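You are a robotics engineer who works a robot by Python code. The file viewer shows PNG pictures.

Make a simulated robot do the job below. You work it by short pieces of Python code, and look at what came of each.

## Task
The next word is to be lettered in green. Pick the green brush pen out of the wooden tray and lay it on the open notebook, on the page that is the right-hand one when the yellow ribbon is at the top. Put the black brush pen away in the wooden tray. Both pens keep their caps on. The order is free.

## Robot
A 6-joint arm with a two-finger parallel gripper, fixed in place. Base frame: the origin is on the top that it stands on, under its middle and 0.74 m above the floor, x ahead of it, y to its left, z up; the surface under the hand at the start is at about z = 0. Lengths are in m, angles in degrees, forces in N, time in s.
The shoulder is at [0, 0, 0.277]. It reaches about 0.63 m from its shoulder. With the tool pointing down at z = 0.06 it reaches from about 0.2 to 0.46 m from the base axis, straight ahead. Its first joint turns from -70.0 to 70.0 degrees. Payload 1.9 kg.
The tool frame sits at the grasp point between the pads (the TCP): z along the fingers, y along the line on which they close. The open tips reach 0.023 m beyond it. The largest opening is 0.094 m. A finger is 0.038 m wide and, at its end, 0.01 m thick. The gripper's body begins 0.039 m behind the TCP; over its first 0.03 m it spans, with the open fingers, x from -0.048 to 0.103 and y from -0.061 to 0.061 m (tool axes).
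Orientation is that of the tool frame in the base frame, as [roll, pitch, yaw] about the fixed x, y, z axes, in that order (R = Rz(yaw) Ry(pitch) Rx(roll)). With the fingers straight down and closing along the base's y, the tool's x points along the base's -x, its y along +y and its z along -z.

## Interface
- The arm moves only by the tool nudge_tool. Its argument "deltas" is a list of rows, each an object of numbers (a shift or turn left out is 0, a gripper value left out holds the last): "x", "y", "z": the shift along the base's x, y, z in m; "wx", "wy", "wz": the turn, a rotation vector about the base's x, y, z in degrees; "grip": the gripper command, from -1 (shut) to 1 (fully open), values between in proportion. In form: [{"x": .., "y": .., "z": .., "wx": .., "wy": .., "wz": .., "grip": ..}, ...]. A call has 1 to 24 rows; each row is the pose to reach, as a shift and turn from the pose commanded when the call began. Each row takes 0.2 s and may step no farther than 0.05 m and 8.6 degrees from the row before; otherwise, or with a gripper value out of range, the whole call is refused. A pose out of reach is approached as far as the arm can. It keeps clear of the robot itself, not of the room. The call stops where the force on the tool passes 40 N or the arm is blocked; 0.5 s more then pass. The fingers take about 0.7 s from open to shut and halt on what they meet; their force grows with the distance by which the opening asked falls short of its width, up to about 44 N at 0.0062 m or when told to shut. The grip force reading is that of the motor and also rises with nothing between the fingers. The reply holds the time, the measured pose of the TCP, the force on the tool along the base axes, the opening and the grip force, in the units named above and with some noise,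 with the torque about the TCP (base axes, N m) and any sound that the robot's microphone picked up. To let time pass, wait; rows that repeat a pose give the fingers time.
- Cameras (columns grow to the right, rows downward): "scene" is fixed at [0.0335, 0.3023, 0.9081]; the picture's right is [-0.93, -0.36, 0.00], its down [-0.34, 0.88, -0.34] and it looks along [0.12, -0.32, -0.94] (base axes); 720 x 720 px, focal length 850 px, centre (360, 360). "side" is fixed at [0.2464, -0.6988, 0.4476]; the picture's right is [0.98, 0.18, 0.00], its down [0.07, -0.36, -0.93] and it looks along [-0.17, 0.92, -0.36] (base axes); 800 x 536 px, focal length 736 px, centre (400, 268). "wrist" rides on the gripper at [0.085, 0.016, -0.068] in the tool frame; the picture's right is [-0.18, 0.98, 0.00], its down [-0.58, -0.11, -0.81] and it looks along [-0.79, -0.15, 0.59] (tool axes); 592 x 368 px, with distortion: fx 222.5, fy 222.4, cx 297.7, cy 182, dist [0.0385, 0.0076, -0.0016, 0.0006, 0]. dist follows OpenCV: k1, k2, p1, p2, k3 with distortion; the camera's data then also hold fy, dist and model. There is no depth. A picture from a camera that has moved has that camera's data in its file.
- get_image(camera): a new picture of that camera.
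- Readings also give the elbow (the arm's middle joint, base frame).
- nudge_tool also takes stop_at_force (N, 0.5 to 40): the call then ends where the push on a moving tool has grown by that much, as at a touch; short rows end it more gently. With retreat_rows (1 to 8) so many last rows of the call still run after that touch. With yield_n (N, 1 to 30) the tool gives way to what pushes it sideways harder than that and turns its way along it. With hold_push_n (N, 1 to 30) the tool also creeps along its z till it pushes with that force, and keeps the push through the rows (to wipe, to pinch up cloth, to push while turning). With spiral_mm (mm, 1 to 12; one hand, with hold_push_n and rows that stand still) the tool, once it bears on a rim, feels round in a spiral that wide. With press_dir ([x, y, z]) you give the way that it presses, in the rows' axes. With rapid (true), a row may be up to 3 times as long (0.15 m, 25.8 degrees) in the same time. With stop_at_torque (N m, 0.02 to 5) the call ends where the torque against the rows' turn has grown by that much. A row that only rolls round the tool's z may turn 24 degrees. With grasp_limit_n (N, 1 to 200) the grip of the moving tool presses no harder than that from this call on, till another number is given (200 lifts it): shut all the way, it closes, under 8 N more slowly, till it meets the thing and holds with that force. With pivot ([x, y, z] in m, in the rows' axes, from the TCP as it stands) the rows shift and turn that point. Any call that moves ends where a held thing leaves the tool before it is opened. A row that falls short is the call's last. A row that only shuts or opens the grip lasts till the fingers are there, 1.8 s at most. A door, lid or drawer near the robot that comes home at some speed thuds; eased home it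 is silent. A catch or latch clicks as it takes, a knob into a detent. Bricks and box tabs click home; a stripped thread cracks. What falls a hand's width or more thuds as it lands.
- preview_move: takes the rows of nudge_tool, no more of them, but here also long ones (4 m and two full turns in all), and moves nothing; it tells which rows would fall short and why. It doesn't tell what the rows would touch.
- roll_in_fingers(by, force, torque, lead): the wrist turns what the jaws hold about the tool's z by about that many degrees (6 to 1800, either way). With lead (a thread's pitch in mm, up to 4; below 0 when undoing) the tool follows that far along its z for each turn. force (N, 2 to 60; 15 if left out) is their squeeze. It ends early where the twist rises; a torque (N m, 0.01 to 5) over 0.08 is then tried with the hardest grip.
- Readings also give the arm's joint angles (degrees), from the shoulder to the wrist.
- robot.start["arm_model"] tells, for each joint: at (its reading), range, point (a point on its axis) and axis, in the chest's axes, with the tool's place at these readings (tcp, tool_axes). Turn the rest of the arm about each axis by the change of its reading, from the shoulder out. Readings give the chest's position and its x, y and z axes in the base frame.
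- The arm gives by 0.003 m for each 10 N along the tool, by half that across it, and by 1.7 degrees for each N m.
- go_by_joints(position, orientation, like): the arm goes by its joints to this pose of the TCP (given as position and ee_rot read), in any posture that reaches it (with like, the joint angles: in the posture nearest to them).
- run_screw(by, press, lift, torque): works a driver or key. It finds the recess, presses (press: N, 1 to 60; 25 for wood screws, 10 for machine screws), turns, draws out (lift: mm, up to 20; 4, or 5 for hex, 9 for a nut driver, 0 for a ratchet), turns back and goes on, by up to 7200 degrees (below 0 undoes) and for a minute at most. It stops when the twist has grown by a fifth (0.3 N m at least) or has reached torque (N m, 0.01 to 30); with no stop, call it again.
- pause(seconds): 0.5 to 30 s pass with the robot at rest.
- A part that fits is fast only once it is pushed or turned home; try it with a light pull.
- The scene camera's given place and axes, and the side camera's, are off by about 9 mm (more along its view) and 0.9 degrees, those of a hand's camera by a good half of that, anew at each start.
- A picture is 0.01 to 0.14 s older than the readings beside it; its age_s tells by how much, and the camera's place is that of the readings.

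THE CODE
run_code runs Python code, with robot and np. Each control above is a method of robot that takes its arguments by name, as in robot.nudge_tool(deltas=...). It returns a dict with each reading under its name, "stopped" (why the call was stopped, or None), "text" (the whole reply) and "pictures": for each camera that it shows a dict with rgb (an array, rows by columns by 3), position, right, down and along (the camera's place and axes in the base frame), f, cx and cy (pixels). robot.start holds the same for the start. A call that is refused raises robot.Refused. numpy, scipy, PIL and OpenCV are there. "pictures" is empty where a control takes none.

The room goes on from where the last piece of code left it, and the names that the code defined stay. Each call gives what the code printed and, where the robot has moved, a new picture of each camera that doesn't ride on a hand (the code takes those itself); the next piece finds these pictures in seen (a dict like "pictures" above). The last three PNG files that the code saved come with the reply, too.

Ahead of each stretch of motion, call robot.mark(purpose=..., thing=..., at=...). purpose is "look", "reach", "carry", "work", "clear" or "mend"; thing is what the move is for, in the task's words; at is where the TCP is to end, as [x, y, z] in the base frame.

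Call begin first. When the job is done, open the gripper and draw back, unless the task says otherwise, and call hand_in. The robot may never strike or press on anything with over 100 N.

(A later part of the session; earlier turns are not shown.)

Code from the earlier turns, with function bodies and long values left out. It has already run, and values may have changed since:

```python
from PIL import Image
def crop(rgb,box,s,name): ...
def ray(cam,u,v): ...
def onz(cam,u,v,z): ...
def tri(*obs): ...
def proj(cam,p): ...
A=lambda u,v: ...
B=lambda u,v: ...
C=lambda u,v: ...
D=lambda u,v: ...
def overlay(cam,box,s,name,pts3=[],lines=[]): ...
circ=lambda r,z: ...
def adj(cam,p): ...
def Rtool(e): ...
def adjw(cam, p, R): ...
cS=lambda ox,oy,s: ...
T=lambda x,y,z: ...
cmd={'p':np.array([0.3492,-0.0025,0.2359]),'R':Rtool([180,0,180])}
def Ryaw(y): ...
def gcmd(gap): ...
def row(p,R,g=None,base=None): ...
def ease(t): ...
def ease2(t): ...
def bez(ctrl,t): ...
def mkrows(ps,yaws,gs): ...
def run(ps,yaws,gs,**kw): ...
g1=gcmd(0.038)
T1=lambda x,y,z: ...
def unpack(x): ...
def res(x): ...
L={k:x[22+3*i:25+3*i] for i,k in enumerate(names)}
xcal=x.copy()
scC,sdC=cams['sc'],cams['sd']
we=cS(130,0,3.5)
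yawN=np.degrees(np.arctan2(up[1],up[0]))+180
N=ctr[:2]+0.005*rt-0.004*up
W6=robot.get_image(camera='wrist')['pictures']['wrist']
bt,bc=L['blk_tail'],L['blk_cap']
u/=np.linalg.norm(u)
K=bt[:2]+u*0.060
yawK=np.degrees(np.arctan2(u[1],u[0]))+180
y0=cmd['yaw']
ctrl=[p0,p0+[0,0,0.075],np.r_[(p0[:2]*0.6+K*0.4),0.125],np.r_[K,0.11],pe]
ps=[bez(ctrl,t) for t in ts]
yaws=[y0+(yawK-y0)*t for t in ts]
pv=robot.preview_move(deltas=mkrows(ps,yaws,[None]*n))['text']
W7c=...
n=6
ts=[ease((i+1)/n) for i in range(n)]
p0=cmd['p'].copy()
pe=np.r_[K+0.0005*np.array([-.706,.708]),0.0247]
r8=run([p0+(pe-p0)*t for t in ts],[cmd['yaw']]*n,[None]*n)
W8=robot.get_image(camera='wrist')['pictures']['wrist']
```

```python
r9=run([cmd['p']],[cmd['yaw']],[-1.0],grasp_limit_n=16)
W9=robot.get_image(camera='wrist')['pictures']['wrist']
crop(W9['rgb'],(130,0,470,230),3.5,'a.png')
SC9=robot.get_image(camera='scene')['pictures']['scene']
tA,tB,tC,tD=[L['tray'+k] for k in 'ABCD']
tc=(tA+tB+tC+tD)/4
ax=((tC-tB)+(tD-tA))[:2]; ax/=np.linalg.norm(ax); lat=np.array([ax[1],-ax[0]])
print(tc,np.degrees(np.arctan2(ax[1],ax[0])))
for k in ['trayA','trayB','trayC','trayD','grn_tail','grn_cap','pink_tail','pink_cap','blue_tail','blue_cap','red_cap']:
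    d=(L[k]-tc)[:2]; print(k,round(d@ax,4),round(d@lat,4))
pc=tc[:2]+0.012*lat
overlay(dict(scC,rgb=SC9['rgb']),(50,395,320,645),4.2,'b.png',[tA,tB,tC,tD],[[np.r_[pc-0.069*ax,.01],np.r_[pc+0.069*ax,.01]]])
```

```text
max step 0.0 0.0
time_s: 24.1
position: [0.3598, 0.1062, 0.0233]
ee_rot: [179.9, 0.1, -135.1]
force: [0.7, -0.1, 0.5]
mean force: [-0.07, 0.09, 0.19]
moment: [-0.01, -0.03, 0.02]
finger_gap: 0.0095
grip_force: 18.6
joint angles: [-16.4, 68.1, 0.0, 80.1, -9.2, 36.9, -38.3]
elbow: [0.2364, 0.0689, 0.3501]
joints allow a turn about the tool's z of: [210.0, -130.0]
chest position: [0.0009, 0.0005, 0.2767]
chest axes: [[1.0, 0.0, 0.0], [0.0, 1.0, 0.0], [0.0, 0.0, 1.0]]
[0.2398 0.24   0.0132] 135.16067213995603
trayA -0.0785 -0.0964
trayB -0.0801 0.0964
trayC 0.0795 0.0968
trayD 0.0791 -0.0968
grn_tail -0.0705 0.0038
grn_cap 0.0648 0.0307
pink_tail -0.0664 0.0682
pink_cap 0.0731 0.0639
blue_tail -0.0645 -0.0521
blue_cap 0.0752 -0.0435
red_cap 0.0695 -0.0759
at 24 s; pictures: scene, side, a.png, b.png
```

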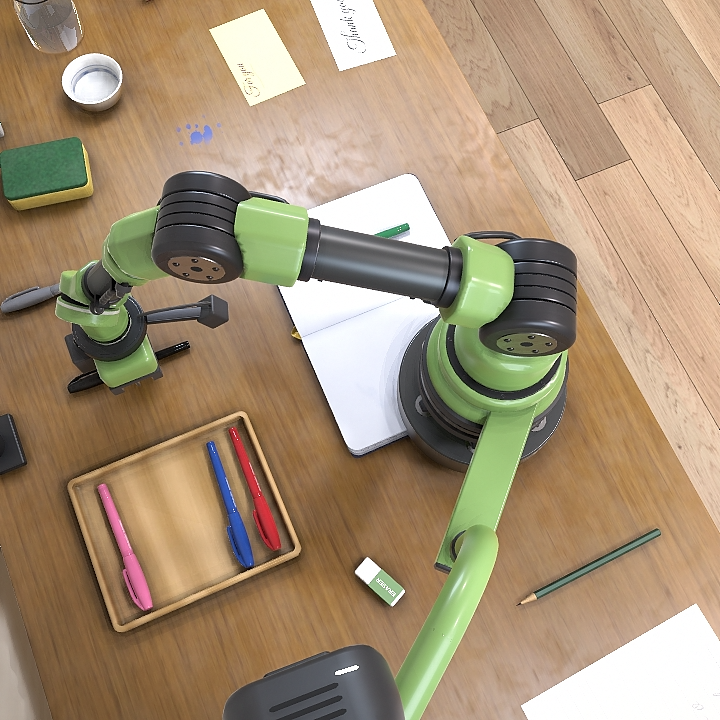

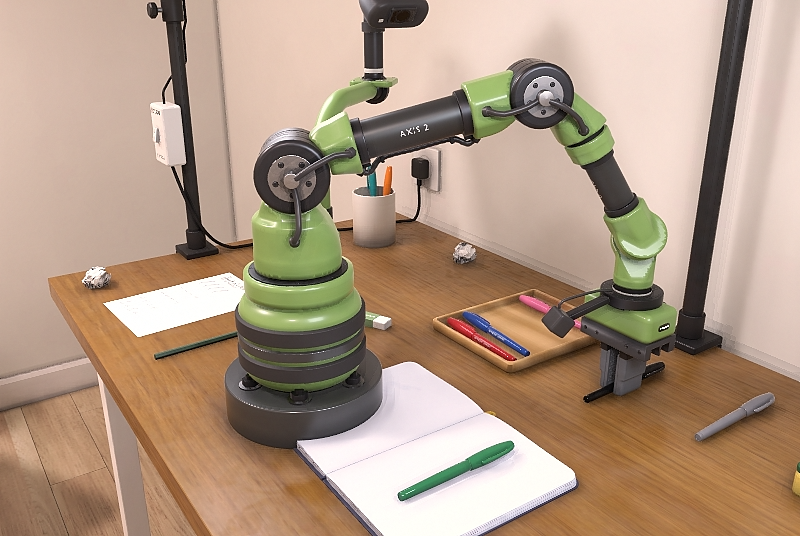

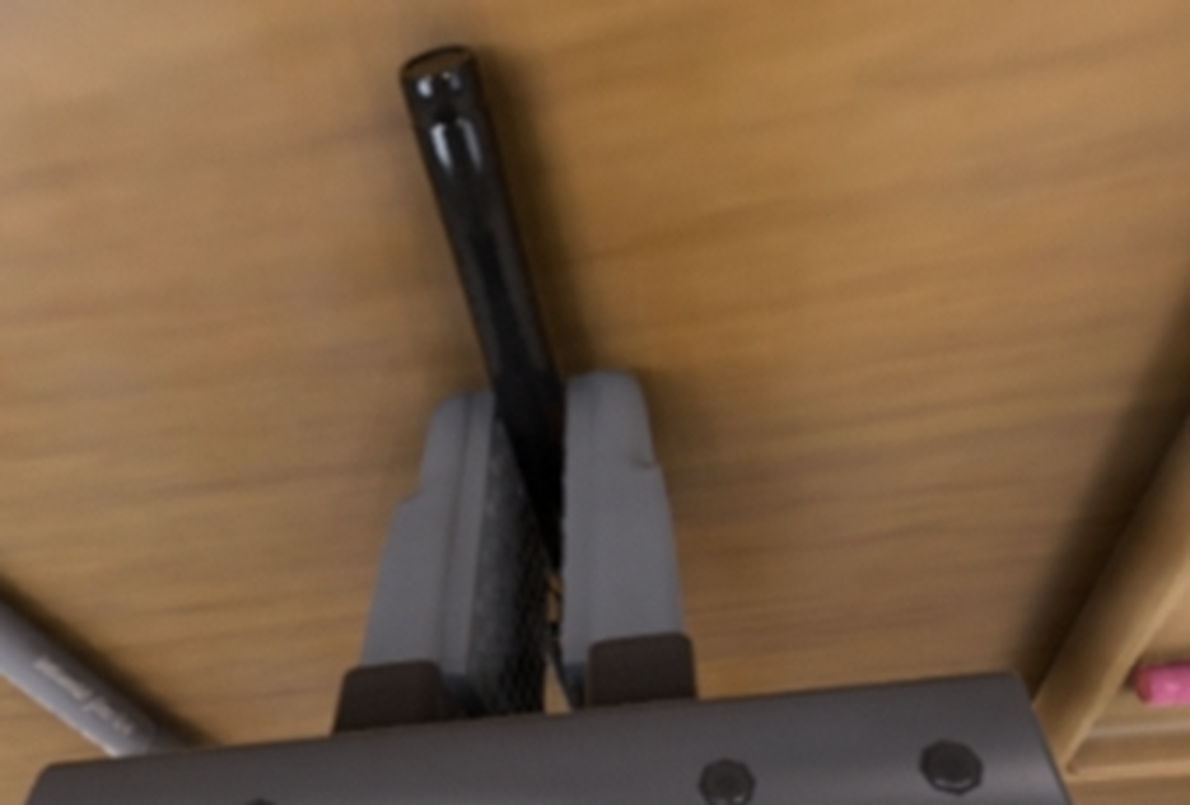

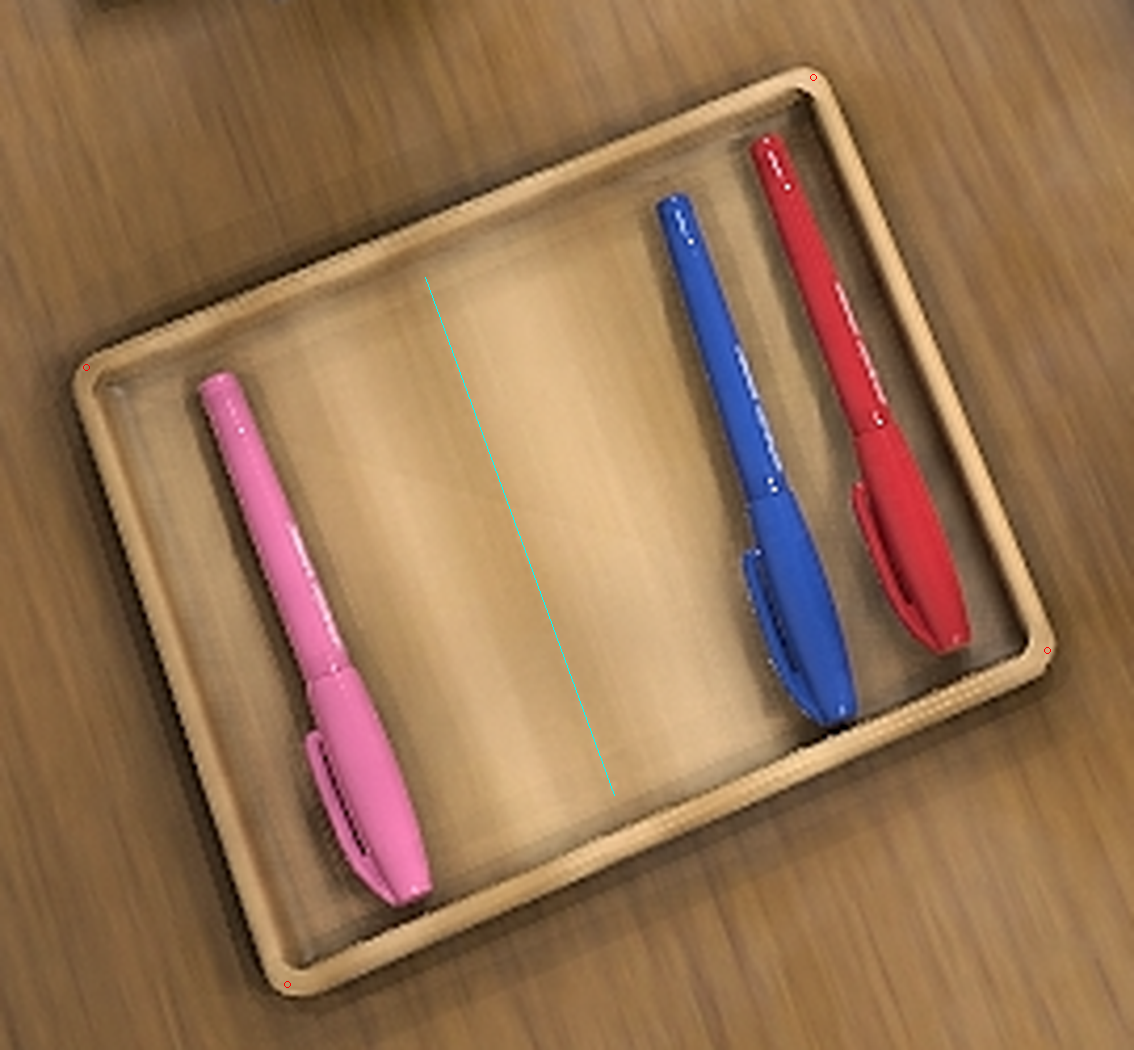

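```python
yawT=313.0; uT=np.array([np.cos(np.radians(yawT-180)),np.sin(np.radians(yawT-180))])
pc=tc[:2]+0.009*lat-0.0005*ax
Tt=pc-0.010*uT
print(Tt)
p0=cmd['p'].copy(); y0=cmd['yaw']; pe=np.r_[Tt,0.047]
ctrl=[p0,p0+[0,0,0.07],np.r_[(p0[:2]+Tt)/2,0.12],np.r_[Tt,0.105],pe]
n=21; ts=[0.7*ease((i+1)/n)+0.3*(i+1)/n for i in range(n)]
ps=[bez(ctrl,t) for t in ts]
def trap(s,a=0.25):
    s=np.clip(s,0,1); v=1/(1-a)
    return v*s*s/(2*a) if s<a else (1-v*(1-s)**2/(2*a) if s>1-a else v*(s-a/2))
yaws=[y0+(yawT-y0)*trap((i+1-2)/(n-4)) for i in range(n)]
print(np.c_[ps,yaws])
pv=robot.preview_move(deltas=mkrows(ps,yaws,[None]*n))['text']; print(pv)
if 'every row is in reach' in pv:
    robot.mark(purpose='carry',thing='black brush pen',at=[float(Tt[0]),float(Tt[1]),0.029])
    r10=run(ps,yaws,[None]*n)
    W10=robot.get_image(camera='wrist')['pictures']['wrist']
    crop(W10['rgb'],(0,0,592,368),2.2,'a.png')
    crop(robot.get_image(camera='side')['pictures']['side']['rgb'],(425,260,625,385),6,'b.png')
```

```text
[0.2534 0.2388]
[[  0.3606   0.1069   0.0297 224.9199]
 [  0.3601   0.1075   0.0365 224.9199]
 [  0.3589   0.109    0.0448 225.7326]
 [  0.3566   0.1119   0.054  228.1709]
 [  0.3529   0.1164   0.0636 232.2345]
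 [  0.3477   0.1228   0.0731 237.9237]
 [  0.3408   0.1312   0.0817 244.7811]
 [  0.3324   0.1416   0.0891 251.6894]
 [  0.3228   0.1534   0.0948 258.5976]
 [  0.3124   0.1662   0.0984 265.5058]
 [  0.3017   0.1794   0.0998 272.4141]
 [  0.2913   0.1922   0.099  279.3223]
 [  0.2816   0.204    0.0962 286.2306]
 [  0.2733   0.2143   0.0915 293.1388]
 [  0.2664   0.2228   0.0853 299.9963]
 [  0.2612   0.2292   0.0783 305.6854]
 [  0.2575   0.2337   0.0708 309.7491]
 [  0.2552   0.2365   0.0634 312.1873]
 [  0.254    0.238    0.0567 313.    ]
 [  0.2535   0.2386   0.0511 313.    ]
 [  0.2534   0.2388   0.047  313.    ]]
max step 0.017 6.91
every row is in reach
max step 0.017 6.91
time_s: 26.8
position: [0.3155, 0.1633, 0.0965]
ee_rot: [-179.8, 0.0, -96.4]
force: [-0.9, -0.3, -0.7]
moment: [0.01, 0.01, 0.01]
finger_gap: 0.0
grip_force: 1.3
joint angles: [-27.4, 52.3, 0.0, 92.8, -10.6, 40.4, -66.5]
elbow: [0.1963, 0.0995, 0.4159]
joints allow a turn about the tool's z of: [240.0, -100.0]
chest position: [0.0009, 0.0005, 0.2767]
chest axes: [[1.0, 0.0001, 0.0], [-0.0001, 1.0, 0.0], [0.0, 0.0, 1.0]]
stopped in row 12: the held thing left the tool; the commanded pose is now the measured one
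at 27 s; pictures: scene, side, a.png, b.png
```

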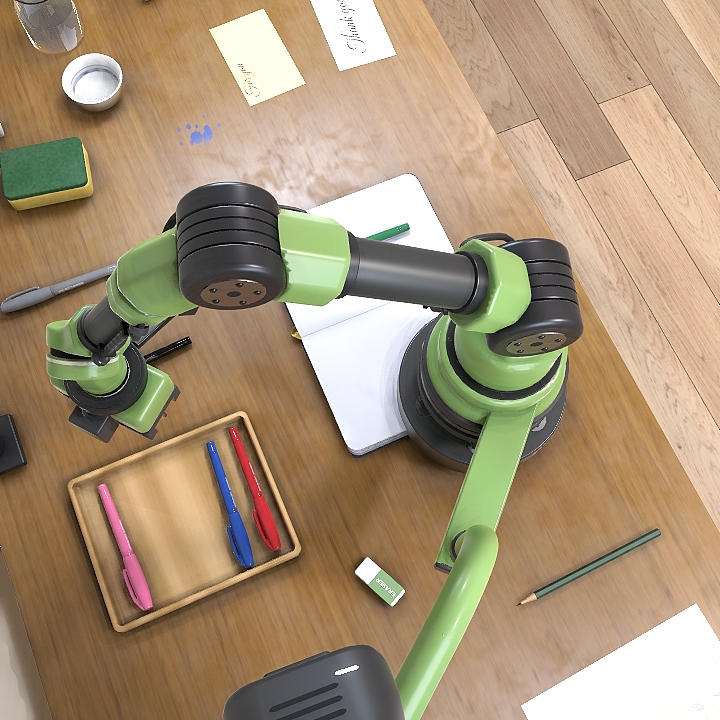

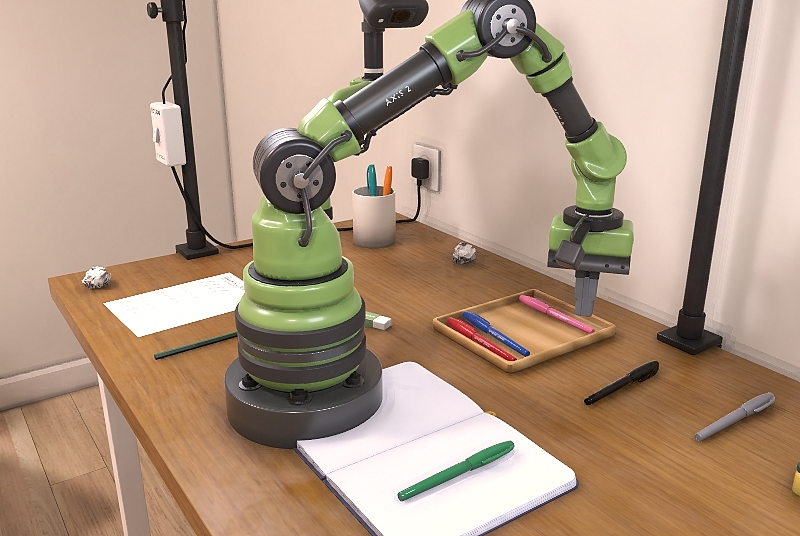

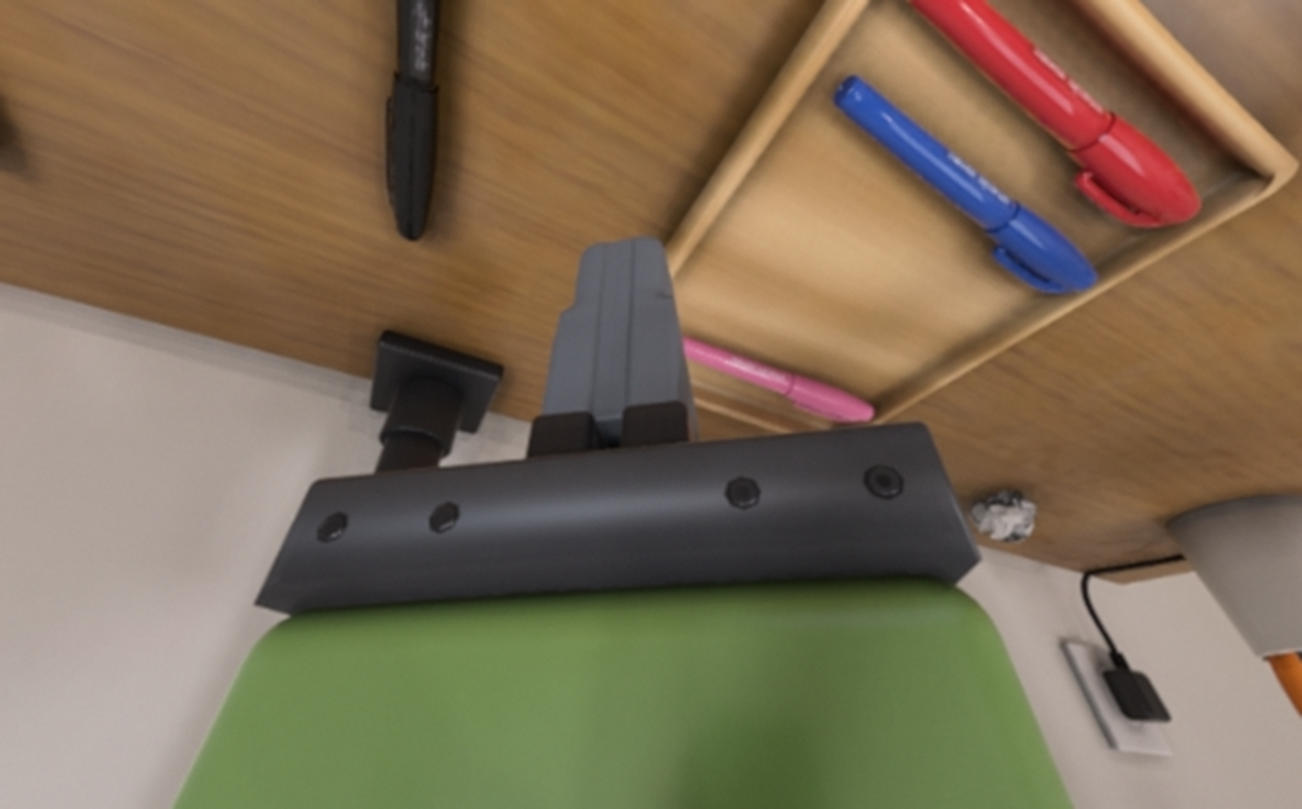

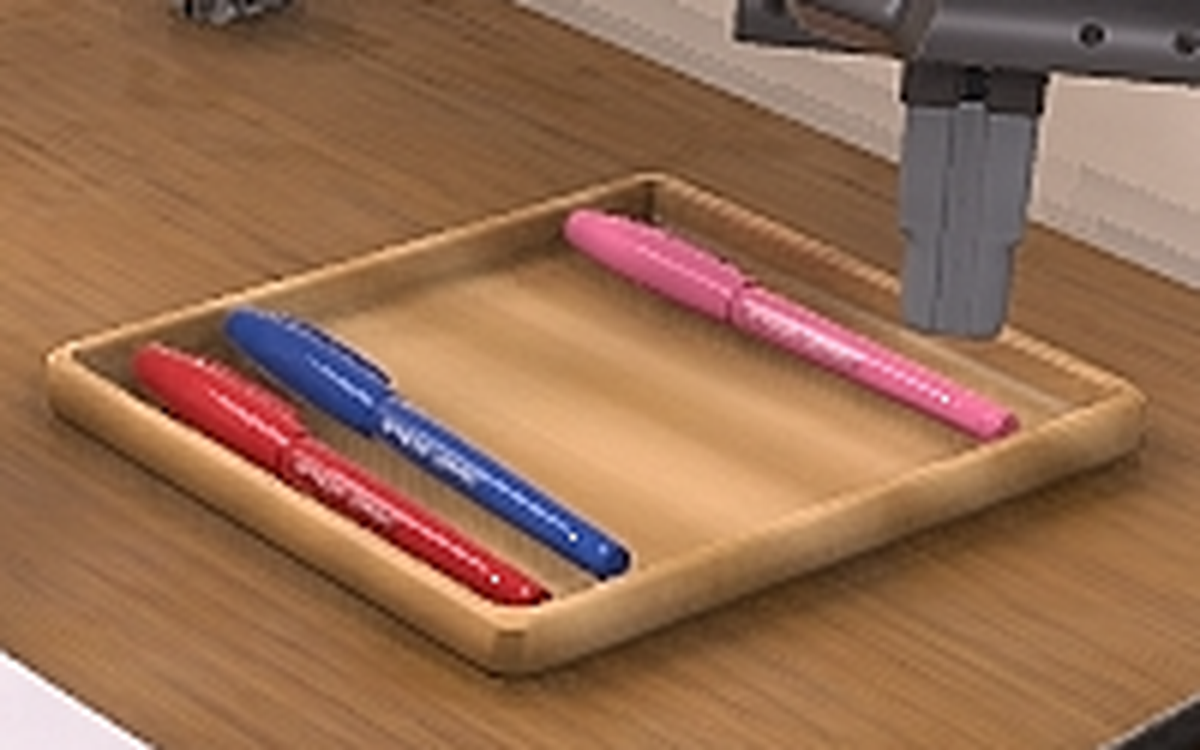

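```python
S10=seen['side']; SC10=seen['scene']
crop(S10['rgb'],(570,345,680,420),10,'a.png')
crop(W10['rgb'],(130,0,250,130),8,'b.png')
crop(SC10['rgb'],(120,315,220,385),10,'c.png')
```

```text
at 27 s; pictures: a.png, b.png, c.png
```

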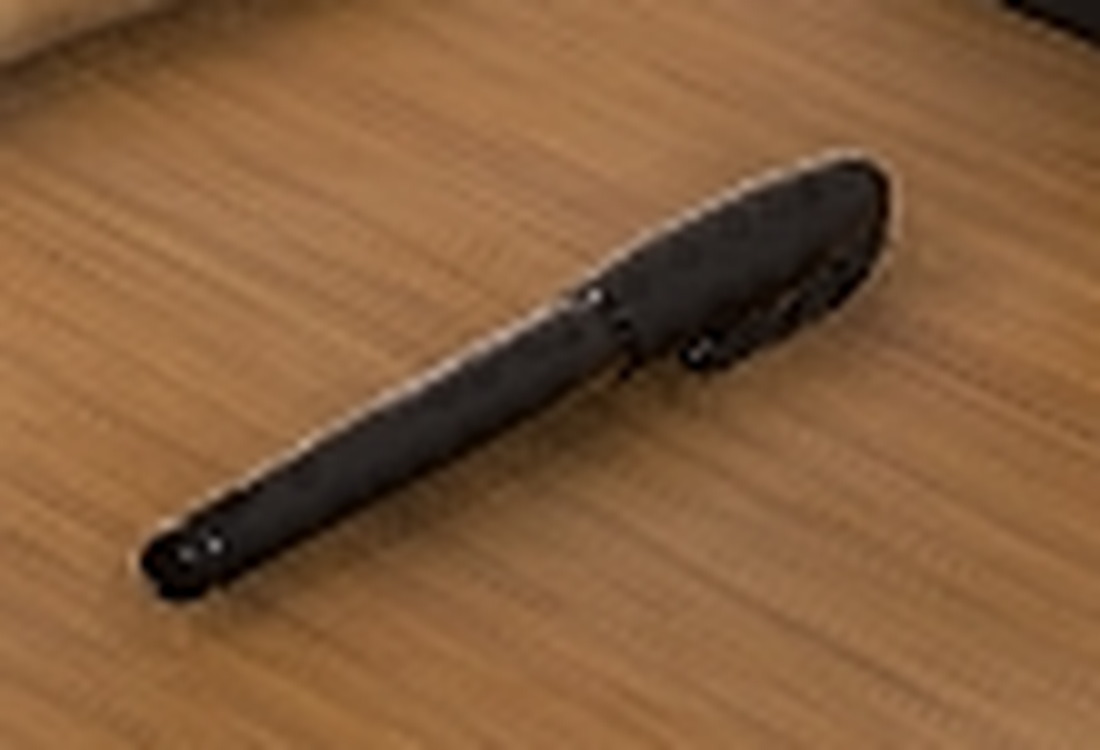

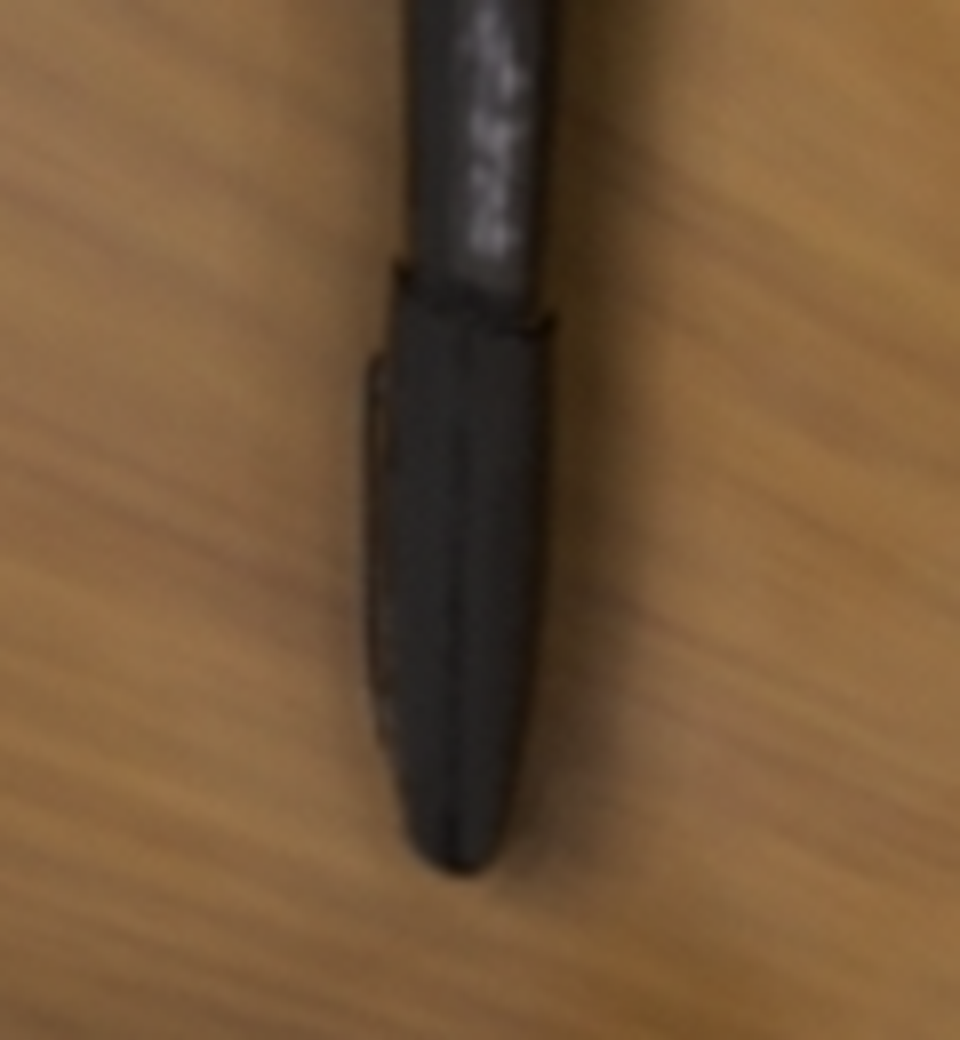

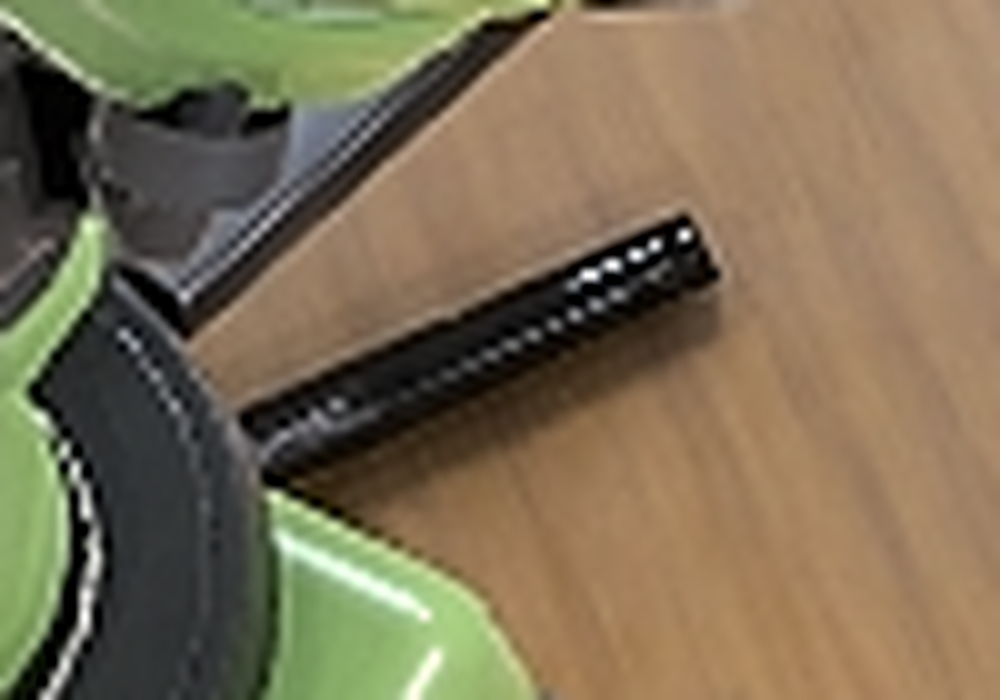

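```python
W10c=adjw(W10,xcal[12:18],Rtool(r10['ee_rot'])); W8c=adjw(W8,xcal[12:18],Rtool(r8['ee_rot']))
s4=cS(570,345,10); wf=cS(130,0,8); c6=cS(120,315,10)
tl,e=tri((scC,*c6(706,247)),(sdC,*s4(170,568))); print('tail',tl,e)
jt,e=tri((W10c,*wf(475,290)),(sdC,*s4(606,328))); print('joint',jt,e)
cp,e=tri((W10c,*wf(455,862)),(sdC,*s4(872,185))); print('cap',cp,e)
print('old joint',tri((W7c,*we(581,436)),(W8c,*we(583,581))), tri((W7c,*we(581,436)),(W8c,*we(583,581)),(sdC,*B(785,411)),(scC,*A(360,421))))
print('old tail',tri((W8c,*we(432,63)),(sdC,*B(618,489))))
# pen in the tool frame from the earlier grasps
for nm,Wc,rr,uv_t,sd_uv in [('black',W8c,r8,we(432,63),(570+16.5,330+69.8))]:
    p,e=tri((Wc,*uv_t),(sdC,*sd_uv)); print(nm,Rtool(rr['ee_rot']).T@(p-np.array(rr['position'])),e)
overlay(dict(sdC,rgb=np.array(Image.fromarray(S10['rgb']))),(550,260,630,330),12,'a.png',[np.array(r10['position'])+Rtool(r10['ee_rot'])@np.array([a*.019,b*.01,.023]) for a in(-1,1) for b in(-1,1)])
overlay(W10c,(230,80,350,220),7,'b.png',[np.array(r10['position'])+Rtool(r10['ee_rot'])@np.array([a*.019,b*.01,.023]) for a in(-1,1) for b in(-1,0,1)])
```

```text
tail [0.319  0.059  0.0036] [7.828480550865217e-05, 7.828480550871551e-05]
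joint [0.3722 0.1204 0.0062] [0.0008862465239631328, 0.0008862465239632383]
cap [0.4098 0.1652 0.0064] [0.00010692473687443458, 0.00010692473687441206]
old joint (array([0.3766, 0.1228, 0.0048]), [0.000348648747656327, 0.000348648747656328]) (array([0.3758, 0.1217, 0.0065]), [0.0008036462083759864, 0.0003630766095708995, 0.0016923263056574554, 0.0011556624206893941])
old tail (array([0.3185, 0.0632, 0.0038]), [0.00011739966783758186, 0.0001173996678375204])
black [ 0.0598 -0.0013  0.0196] [6.389631027138569e-05, 6.389631027139264e-05]
at 27 s; pictures: a.png, b.png
```

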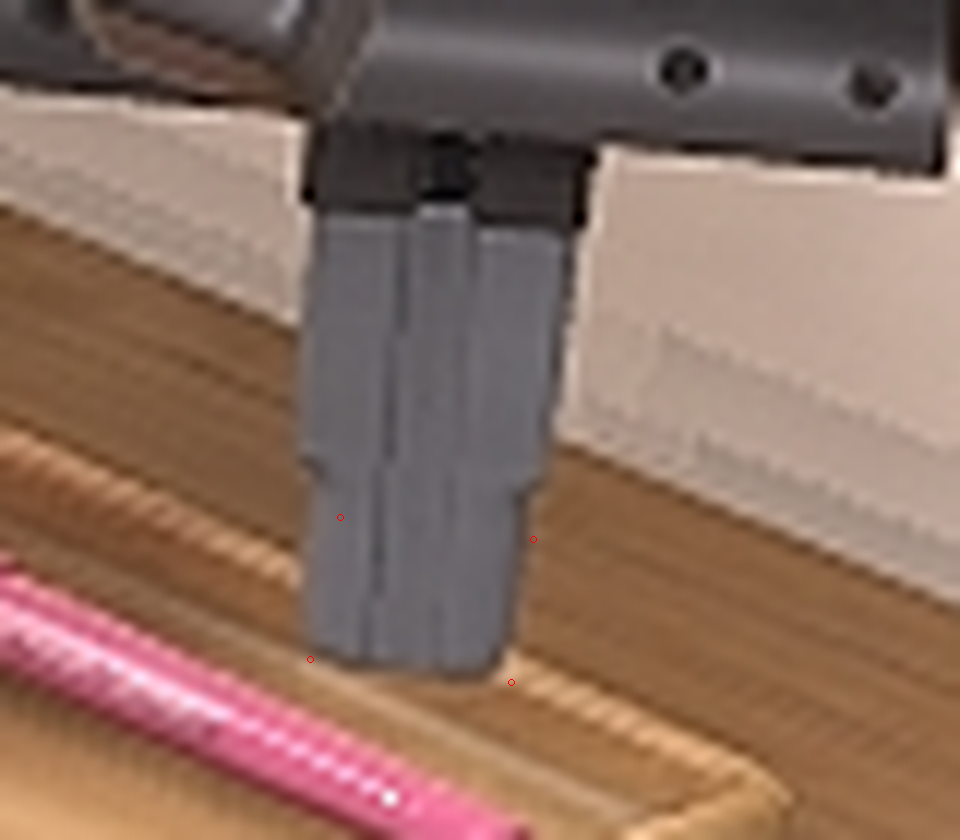

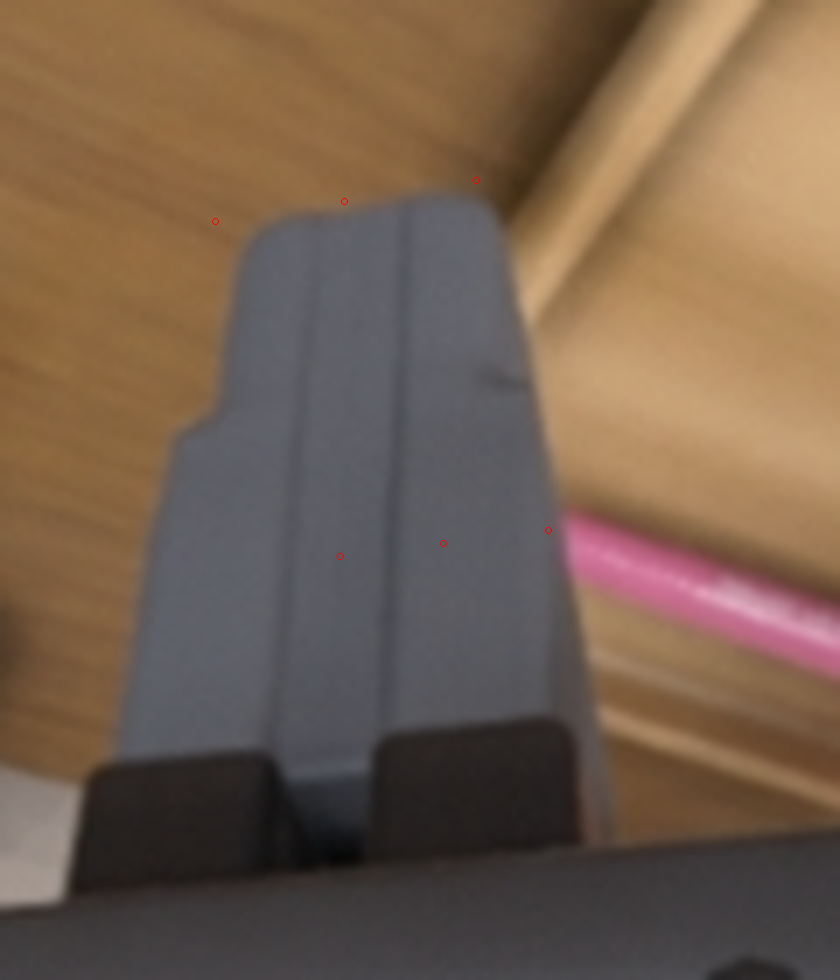

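```python
cmd['p']=np.array(r10['position']); cmd['R']=Rtool(r10['ee_rot']); cmd['yaw']=r10['ee_rot'][2]%360
u2=(cp-tl)[:2]; u2/=np.linalg.norm(u2)
K2=tl[:2]+u2*0.060+np.array([-.0003,.0003]); yawK2=np.degrees(np.arctan2(u2[1],u2[0]))+180
print(K2,yawK2)
p0=cmd['p'].copy(); y0=cmd['yaw']; pe=np.r_[K2,0.046]
ctrl=[p0,np.r_[K2,0.09],pe]
n=10; ts=[0.75*ease((i+1)/n)+0.25*(i+1)/n for i in range(n)]
ps=[bez(ctrl,t) for t in ts]; yaws=[y0+(yawK2-y0)*trap((i+1)/(n-1)) for i in range(n)]
gs=[-1+(g1+1)*min(1,(i+1)/5) for i in range(n)]
robot.mark(purpose='mend',thing='black brush pen',at=[float(K2[0]),float(K2[1]),0.023])
r11=run(ps,yaws,gs)
W11=robot.get_image(camera='wrist')['pictures']['wrist']
W11c=adjw(W11,xcal[12:18],Rtool(r11['ee_rot']))
overlay(W11c,(130,0,470,230),3.5,'a.png',[tl,jt,cp],[[tl+(cp-tl)*t for t in np.linspace(0,1,10)]])
```

```text
[0.3576 0.1049] 229.48026614098333
max step 0.0139 5.05
time_s: 29.2
position: [0.3575, 0.1054, 0.0471]
ee_rot: [179.7, 0.1, -130.9]
force: [0.0, 0.8, -0.5]
moment: [0.01, 0.01, 0.03]
finger_gap: 0.0378
grip_force: 0.0
joint angles: [-16.0, 63.8, 0.0, 83.0, -9.5, 38.7, -43.4]
elbow: [0.2322, 0.066, 0.3679]
joints allow a turn about the tool's z of: [210.0, -130.0]
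chest position: [0.0009, 0.0005, 0.2767]
chest axes: [[1.0, 0.0, 0.0], [0.0, 1.0, 0.0], [0.0, 0.0, 1.0]]
at 29 s; pictures: scene, side, a.png
```

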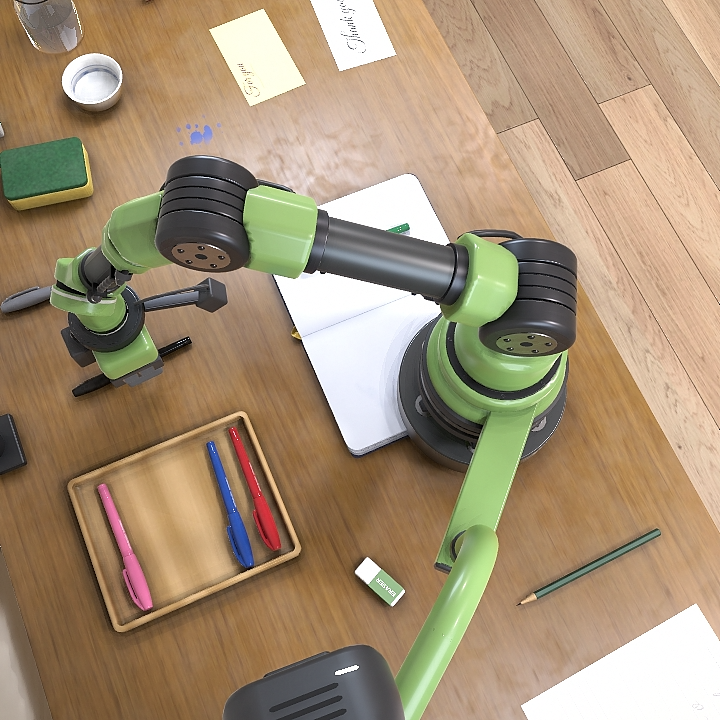

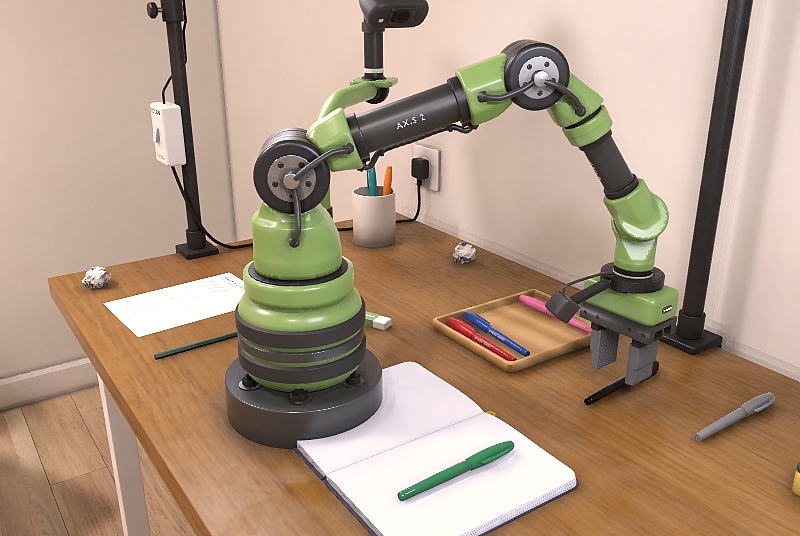

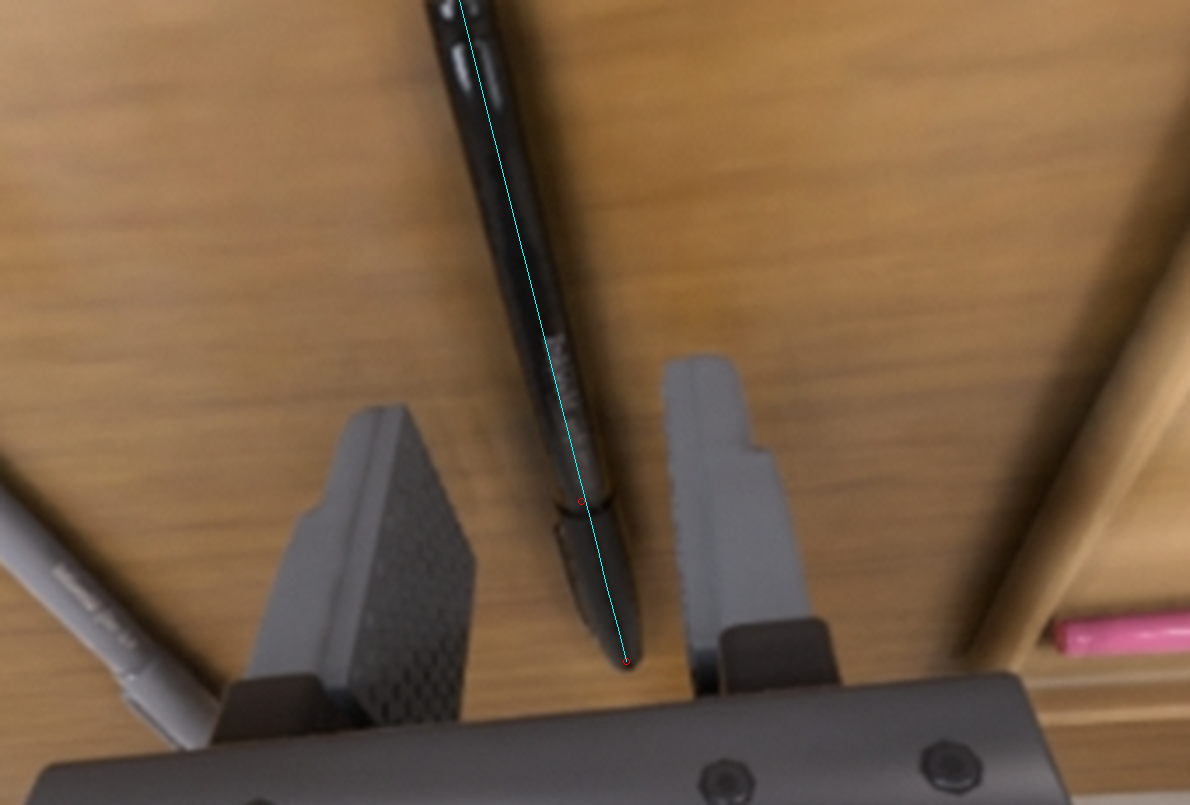

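```python
zs=[0.041,0.036,0.031,0.0275,0.025,0.0235,0.0225,0.0215,0.0205,0.0195,0.0185]
r12=run([np.r_[K2,z] for z in zs],[cmd['yaw']]*len(zs),[None]*len(zs),stop_at_force=2.0)
W12=robot.get_image(camera='wrist')['pictures']['wrist']
crop(W12['rgb'],(130,0,470,230),3.5,'a.png')
crop(robot.get_image(camera='side')['pictures']['side']['rgb'],(570,330,680,420),10,'b.png')
```

```text
max step 0.005 0.0
time_s: 31.5
position: [0.3575, 0.104, 0.0219]
ee_rot: [179.9, 0.1, -130.8]
force: [-0.7, 0.1, 0.3]
moment: [-0.02, 0.01, -0.01]
finger_gap: 0.0378
grip_force: 0.1
joint angles: [-16.2, 67.9, 0.0, 81.3, -8.8, 35.8, -42.5]
elbow: [0.2387, 0.0661, 0.3516]
joints allow a turn about the tool's z of: [210.0, -130.0]
chest position: [0.0009, 0.0005, 0.2767]
chest axes: [[1.0, 0.0, 0.0], [0.0, 1.0, 0.0], [0.0, 0.0, 1.0]]
stopped in row 9: the force on the tool changed by as much as was asked; the commanded pose now lies on the row's line, as far along as the tool got
at 32 s; pictures: scene, side, a.png, b.png
```

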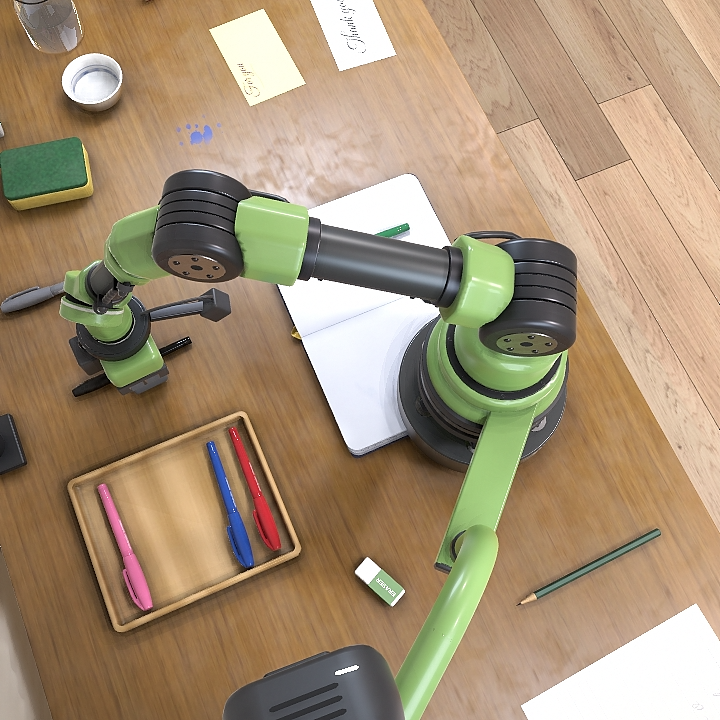

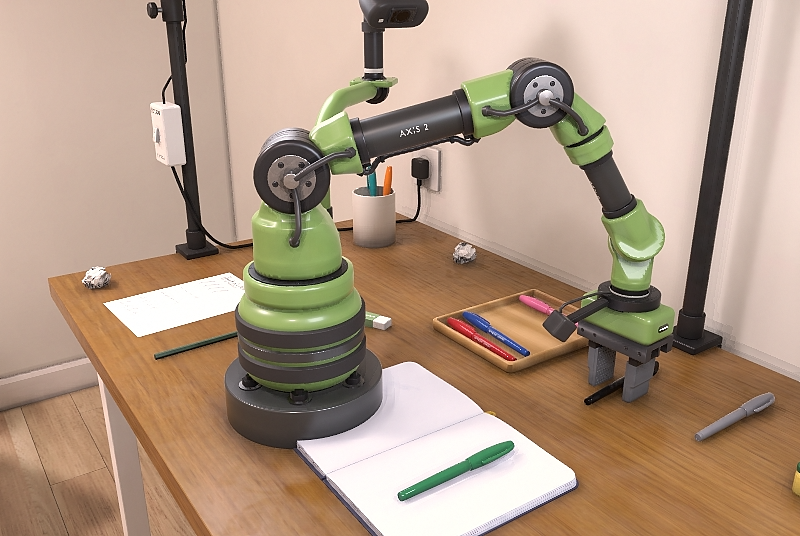

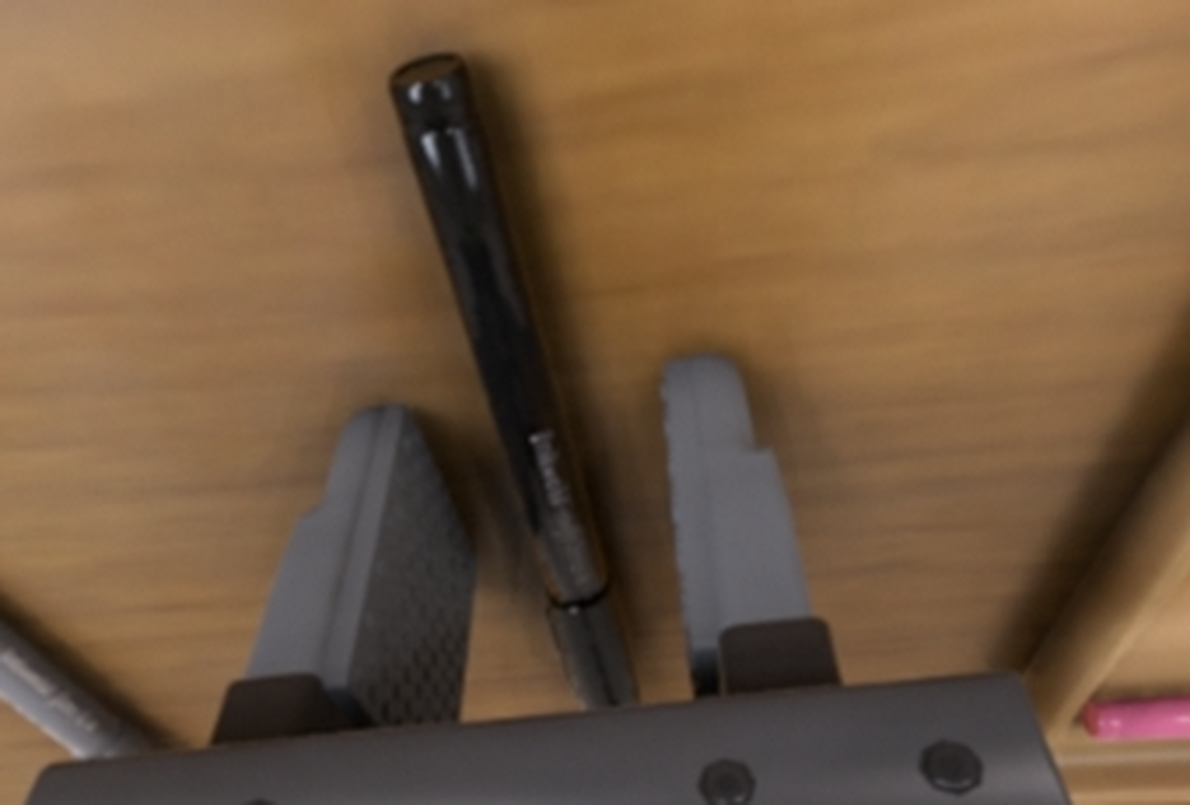

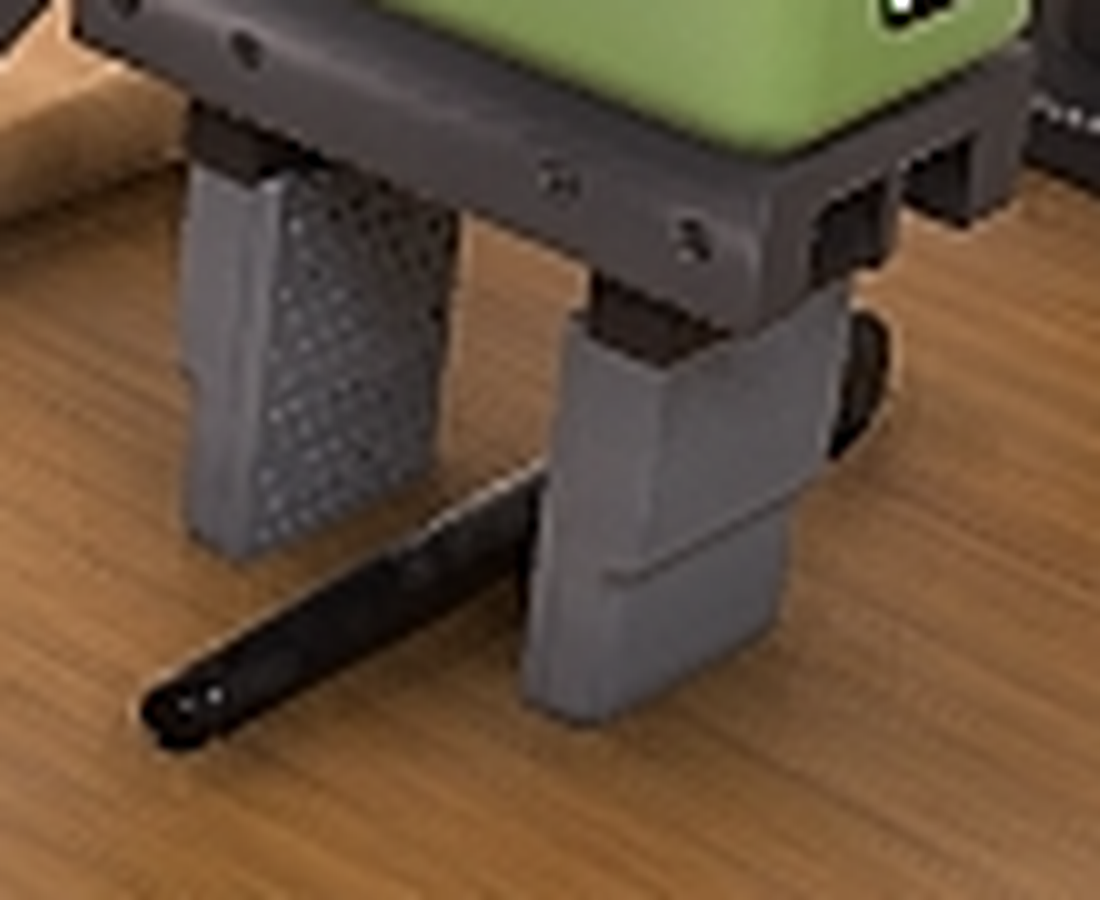

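```python
cmd['p']=np.r_[K2,0.0222]; cmd['yaw']=yawK2; cmd['R']=Ryaw(yawK2)
r13=run([cmd['p']],[cmd['yaw']],[-1.0],grasp_limit_n=16)
W13=robot.get_image(camera='wrist')['pictures']['wrist']
crop(W13['rgb'],(130,0,470,230),3.5,'a.png')
crop(robot.get_image(camera='side')['pictures']['side']['rgb'],(570,330,680,420),10,'b.png')
```

```text
max step 0.0 0.0
time_s: 33.7
position: [0.3576, 0.1039, 0.022]
ee_rot: [179.8, 0.1, -130.8]
force: [-0.3, 0.7, 0.1]
mean force: [0.1, 0.16, 0.22]
moment: [-0.02, -0.03, 0.01]
finger_gap: 0.0099
grip_force: 16.1
joint angles: [-16.2, 67.9, 0.0, 81.3, -8.7, 35.8, -42.5]
elbow: [0.2387, 0.0661, 0.3516]
joints allow a turn about the tool's z of: [210.0, -130.0]
chest position: [0.0009, 0.0005, 0.2767]
chest axes: [[1.0, 0.0, 0.0], [0.0, 1.0, 0.0], [0.0, 0.0, 1.0]]
at 34 s; pictures: scene, side, a.png, b.png
```

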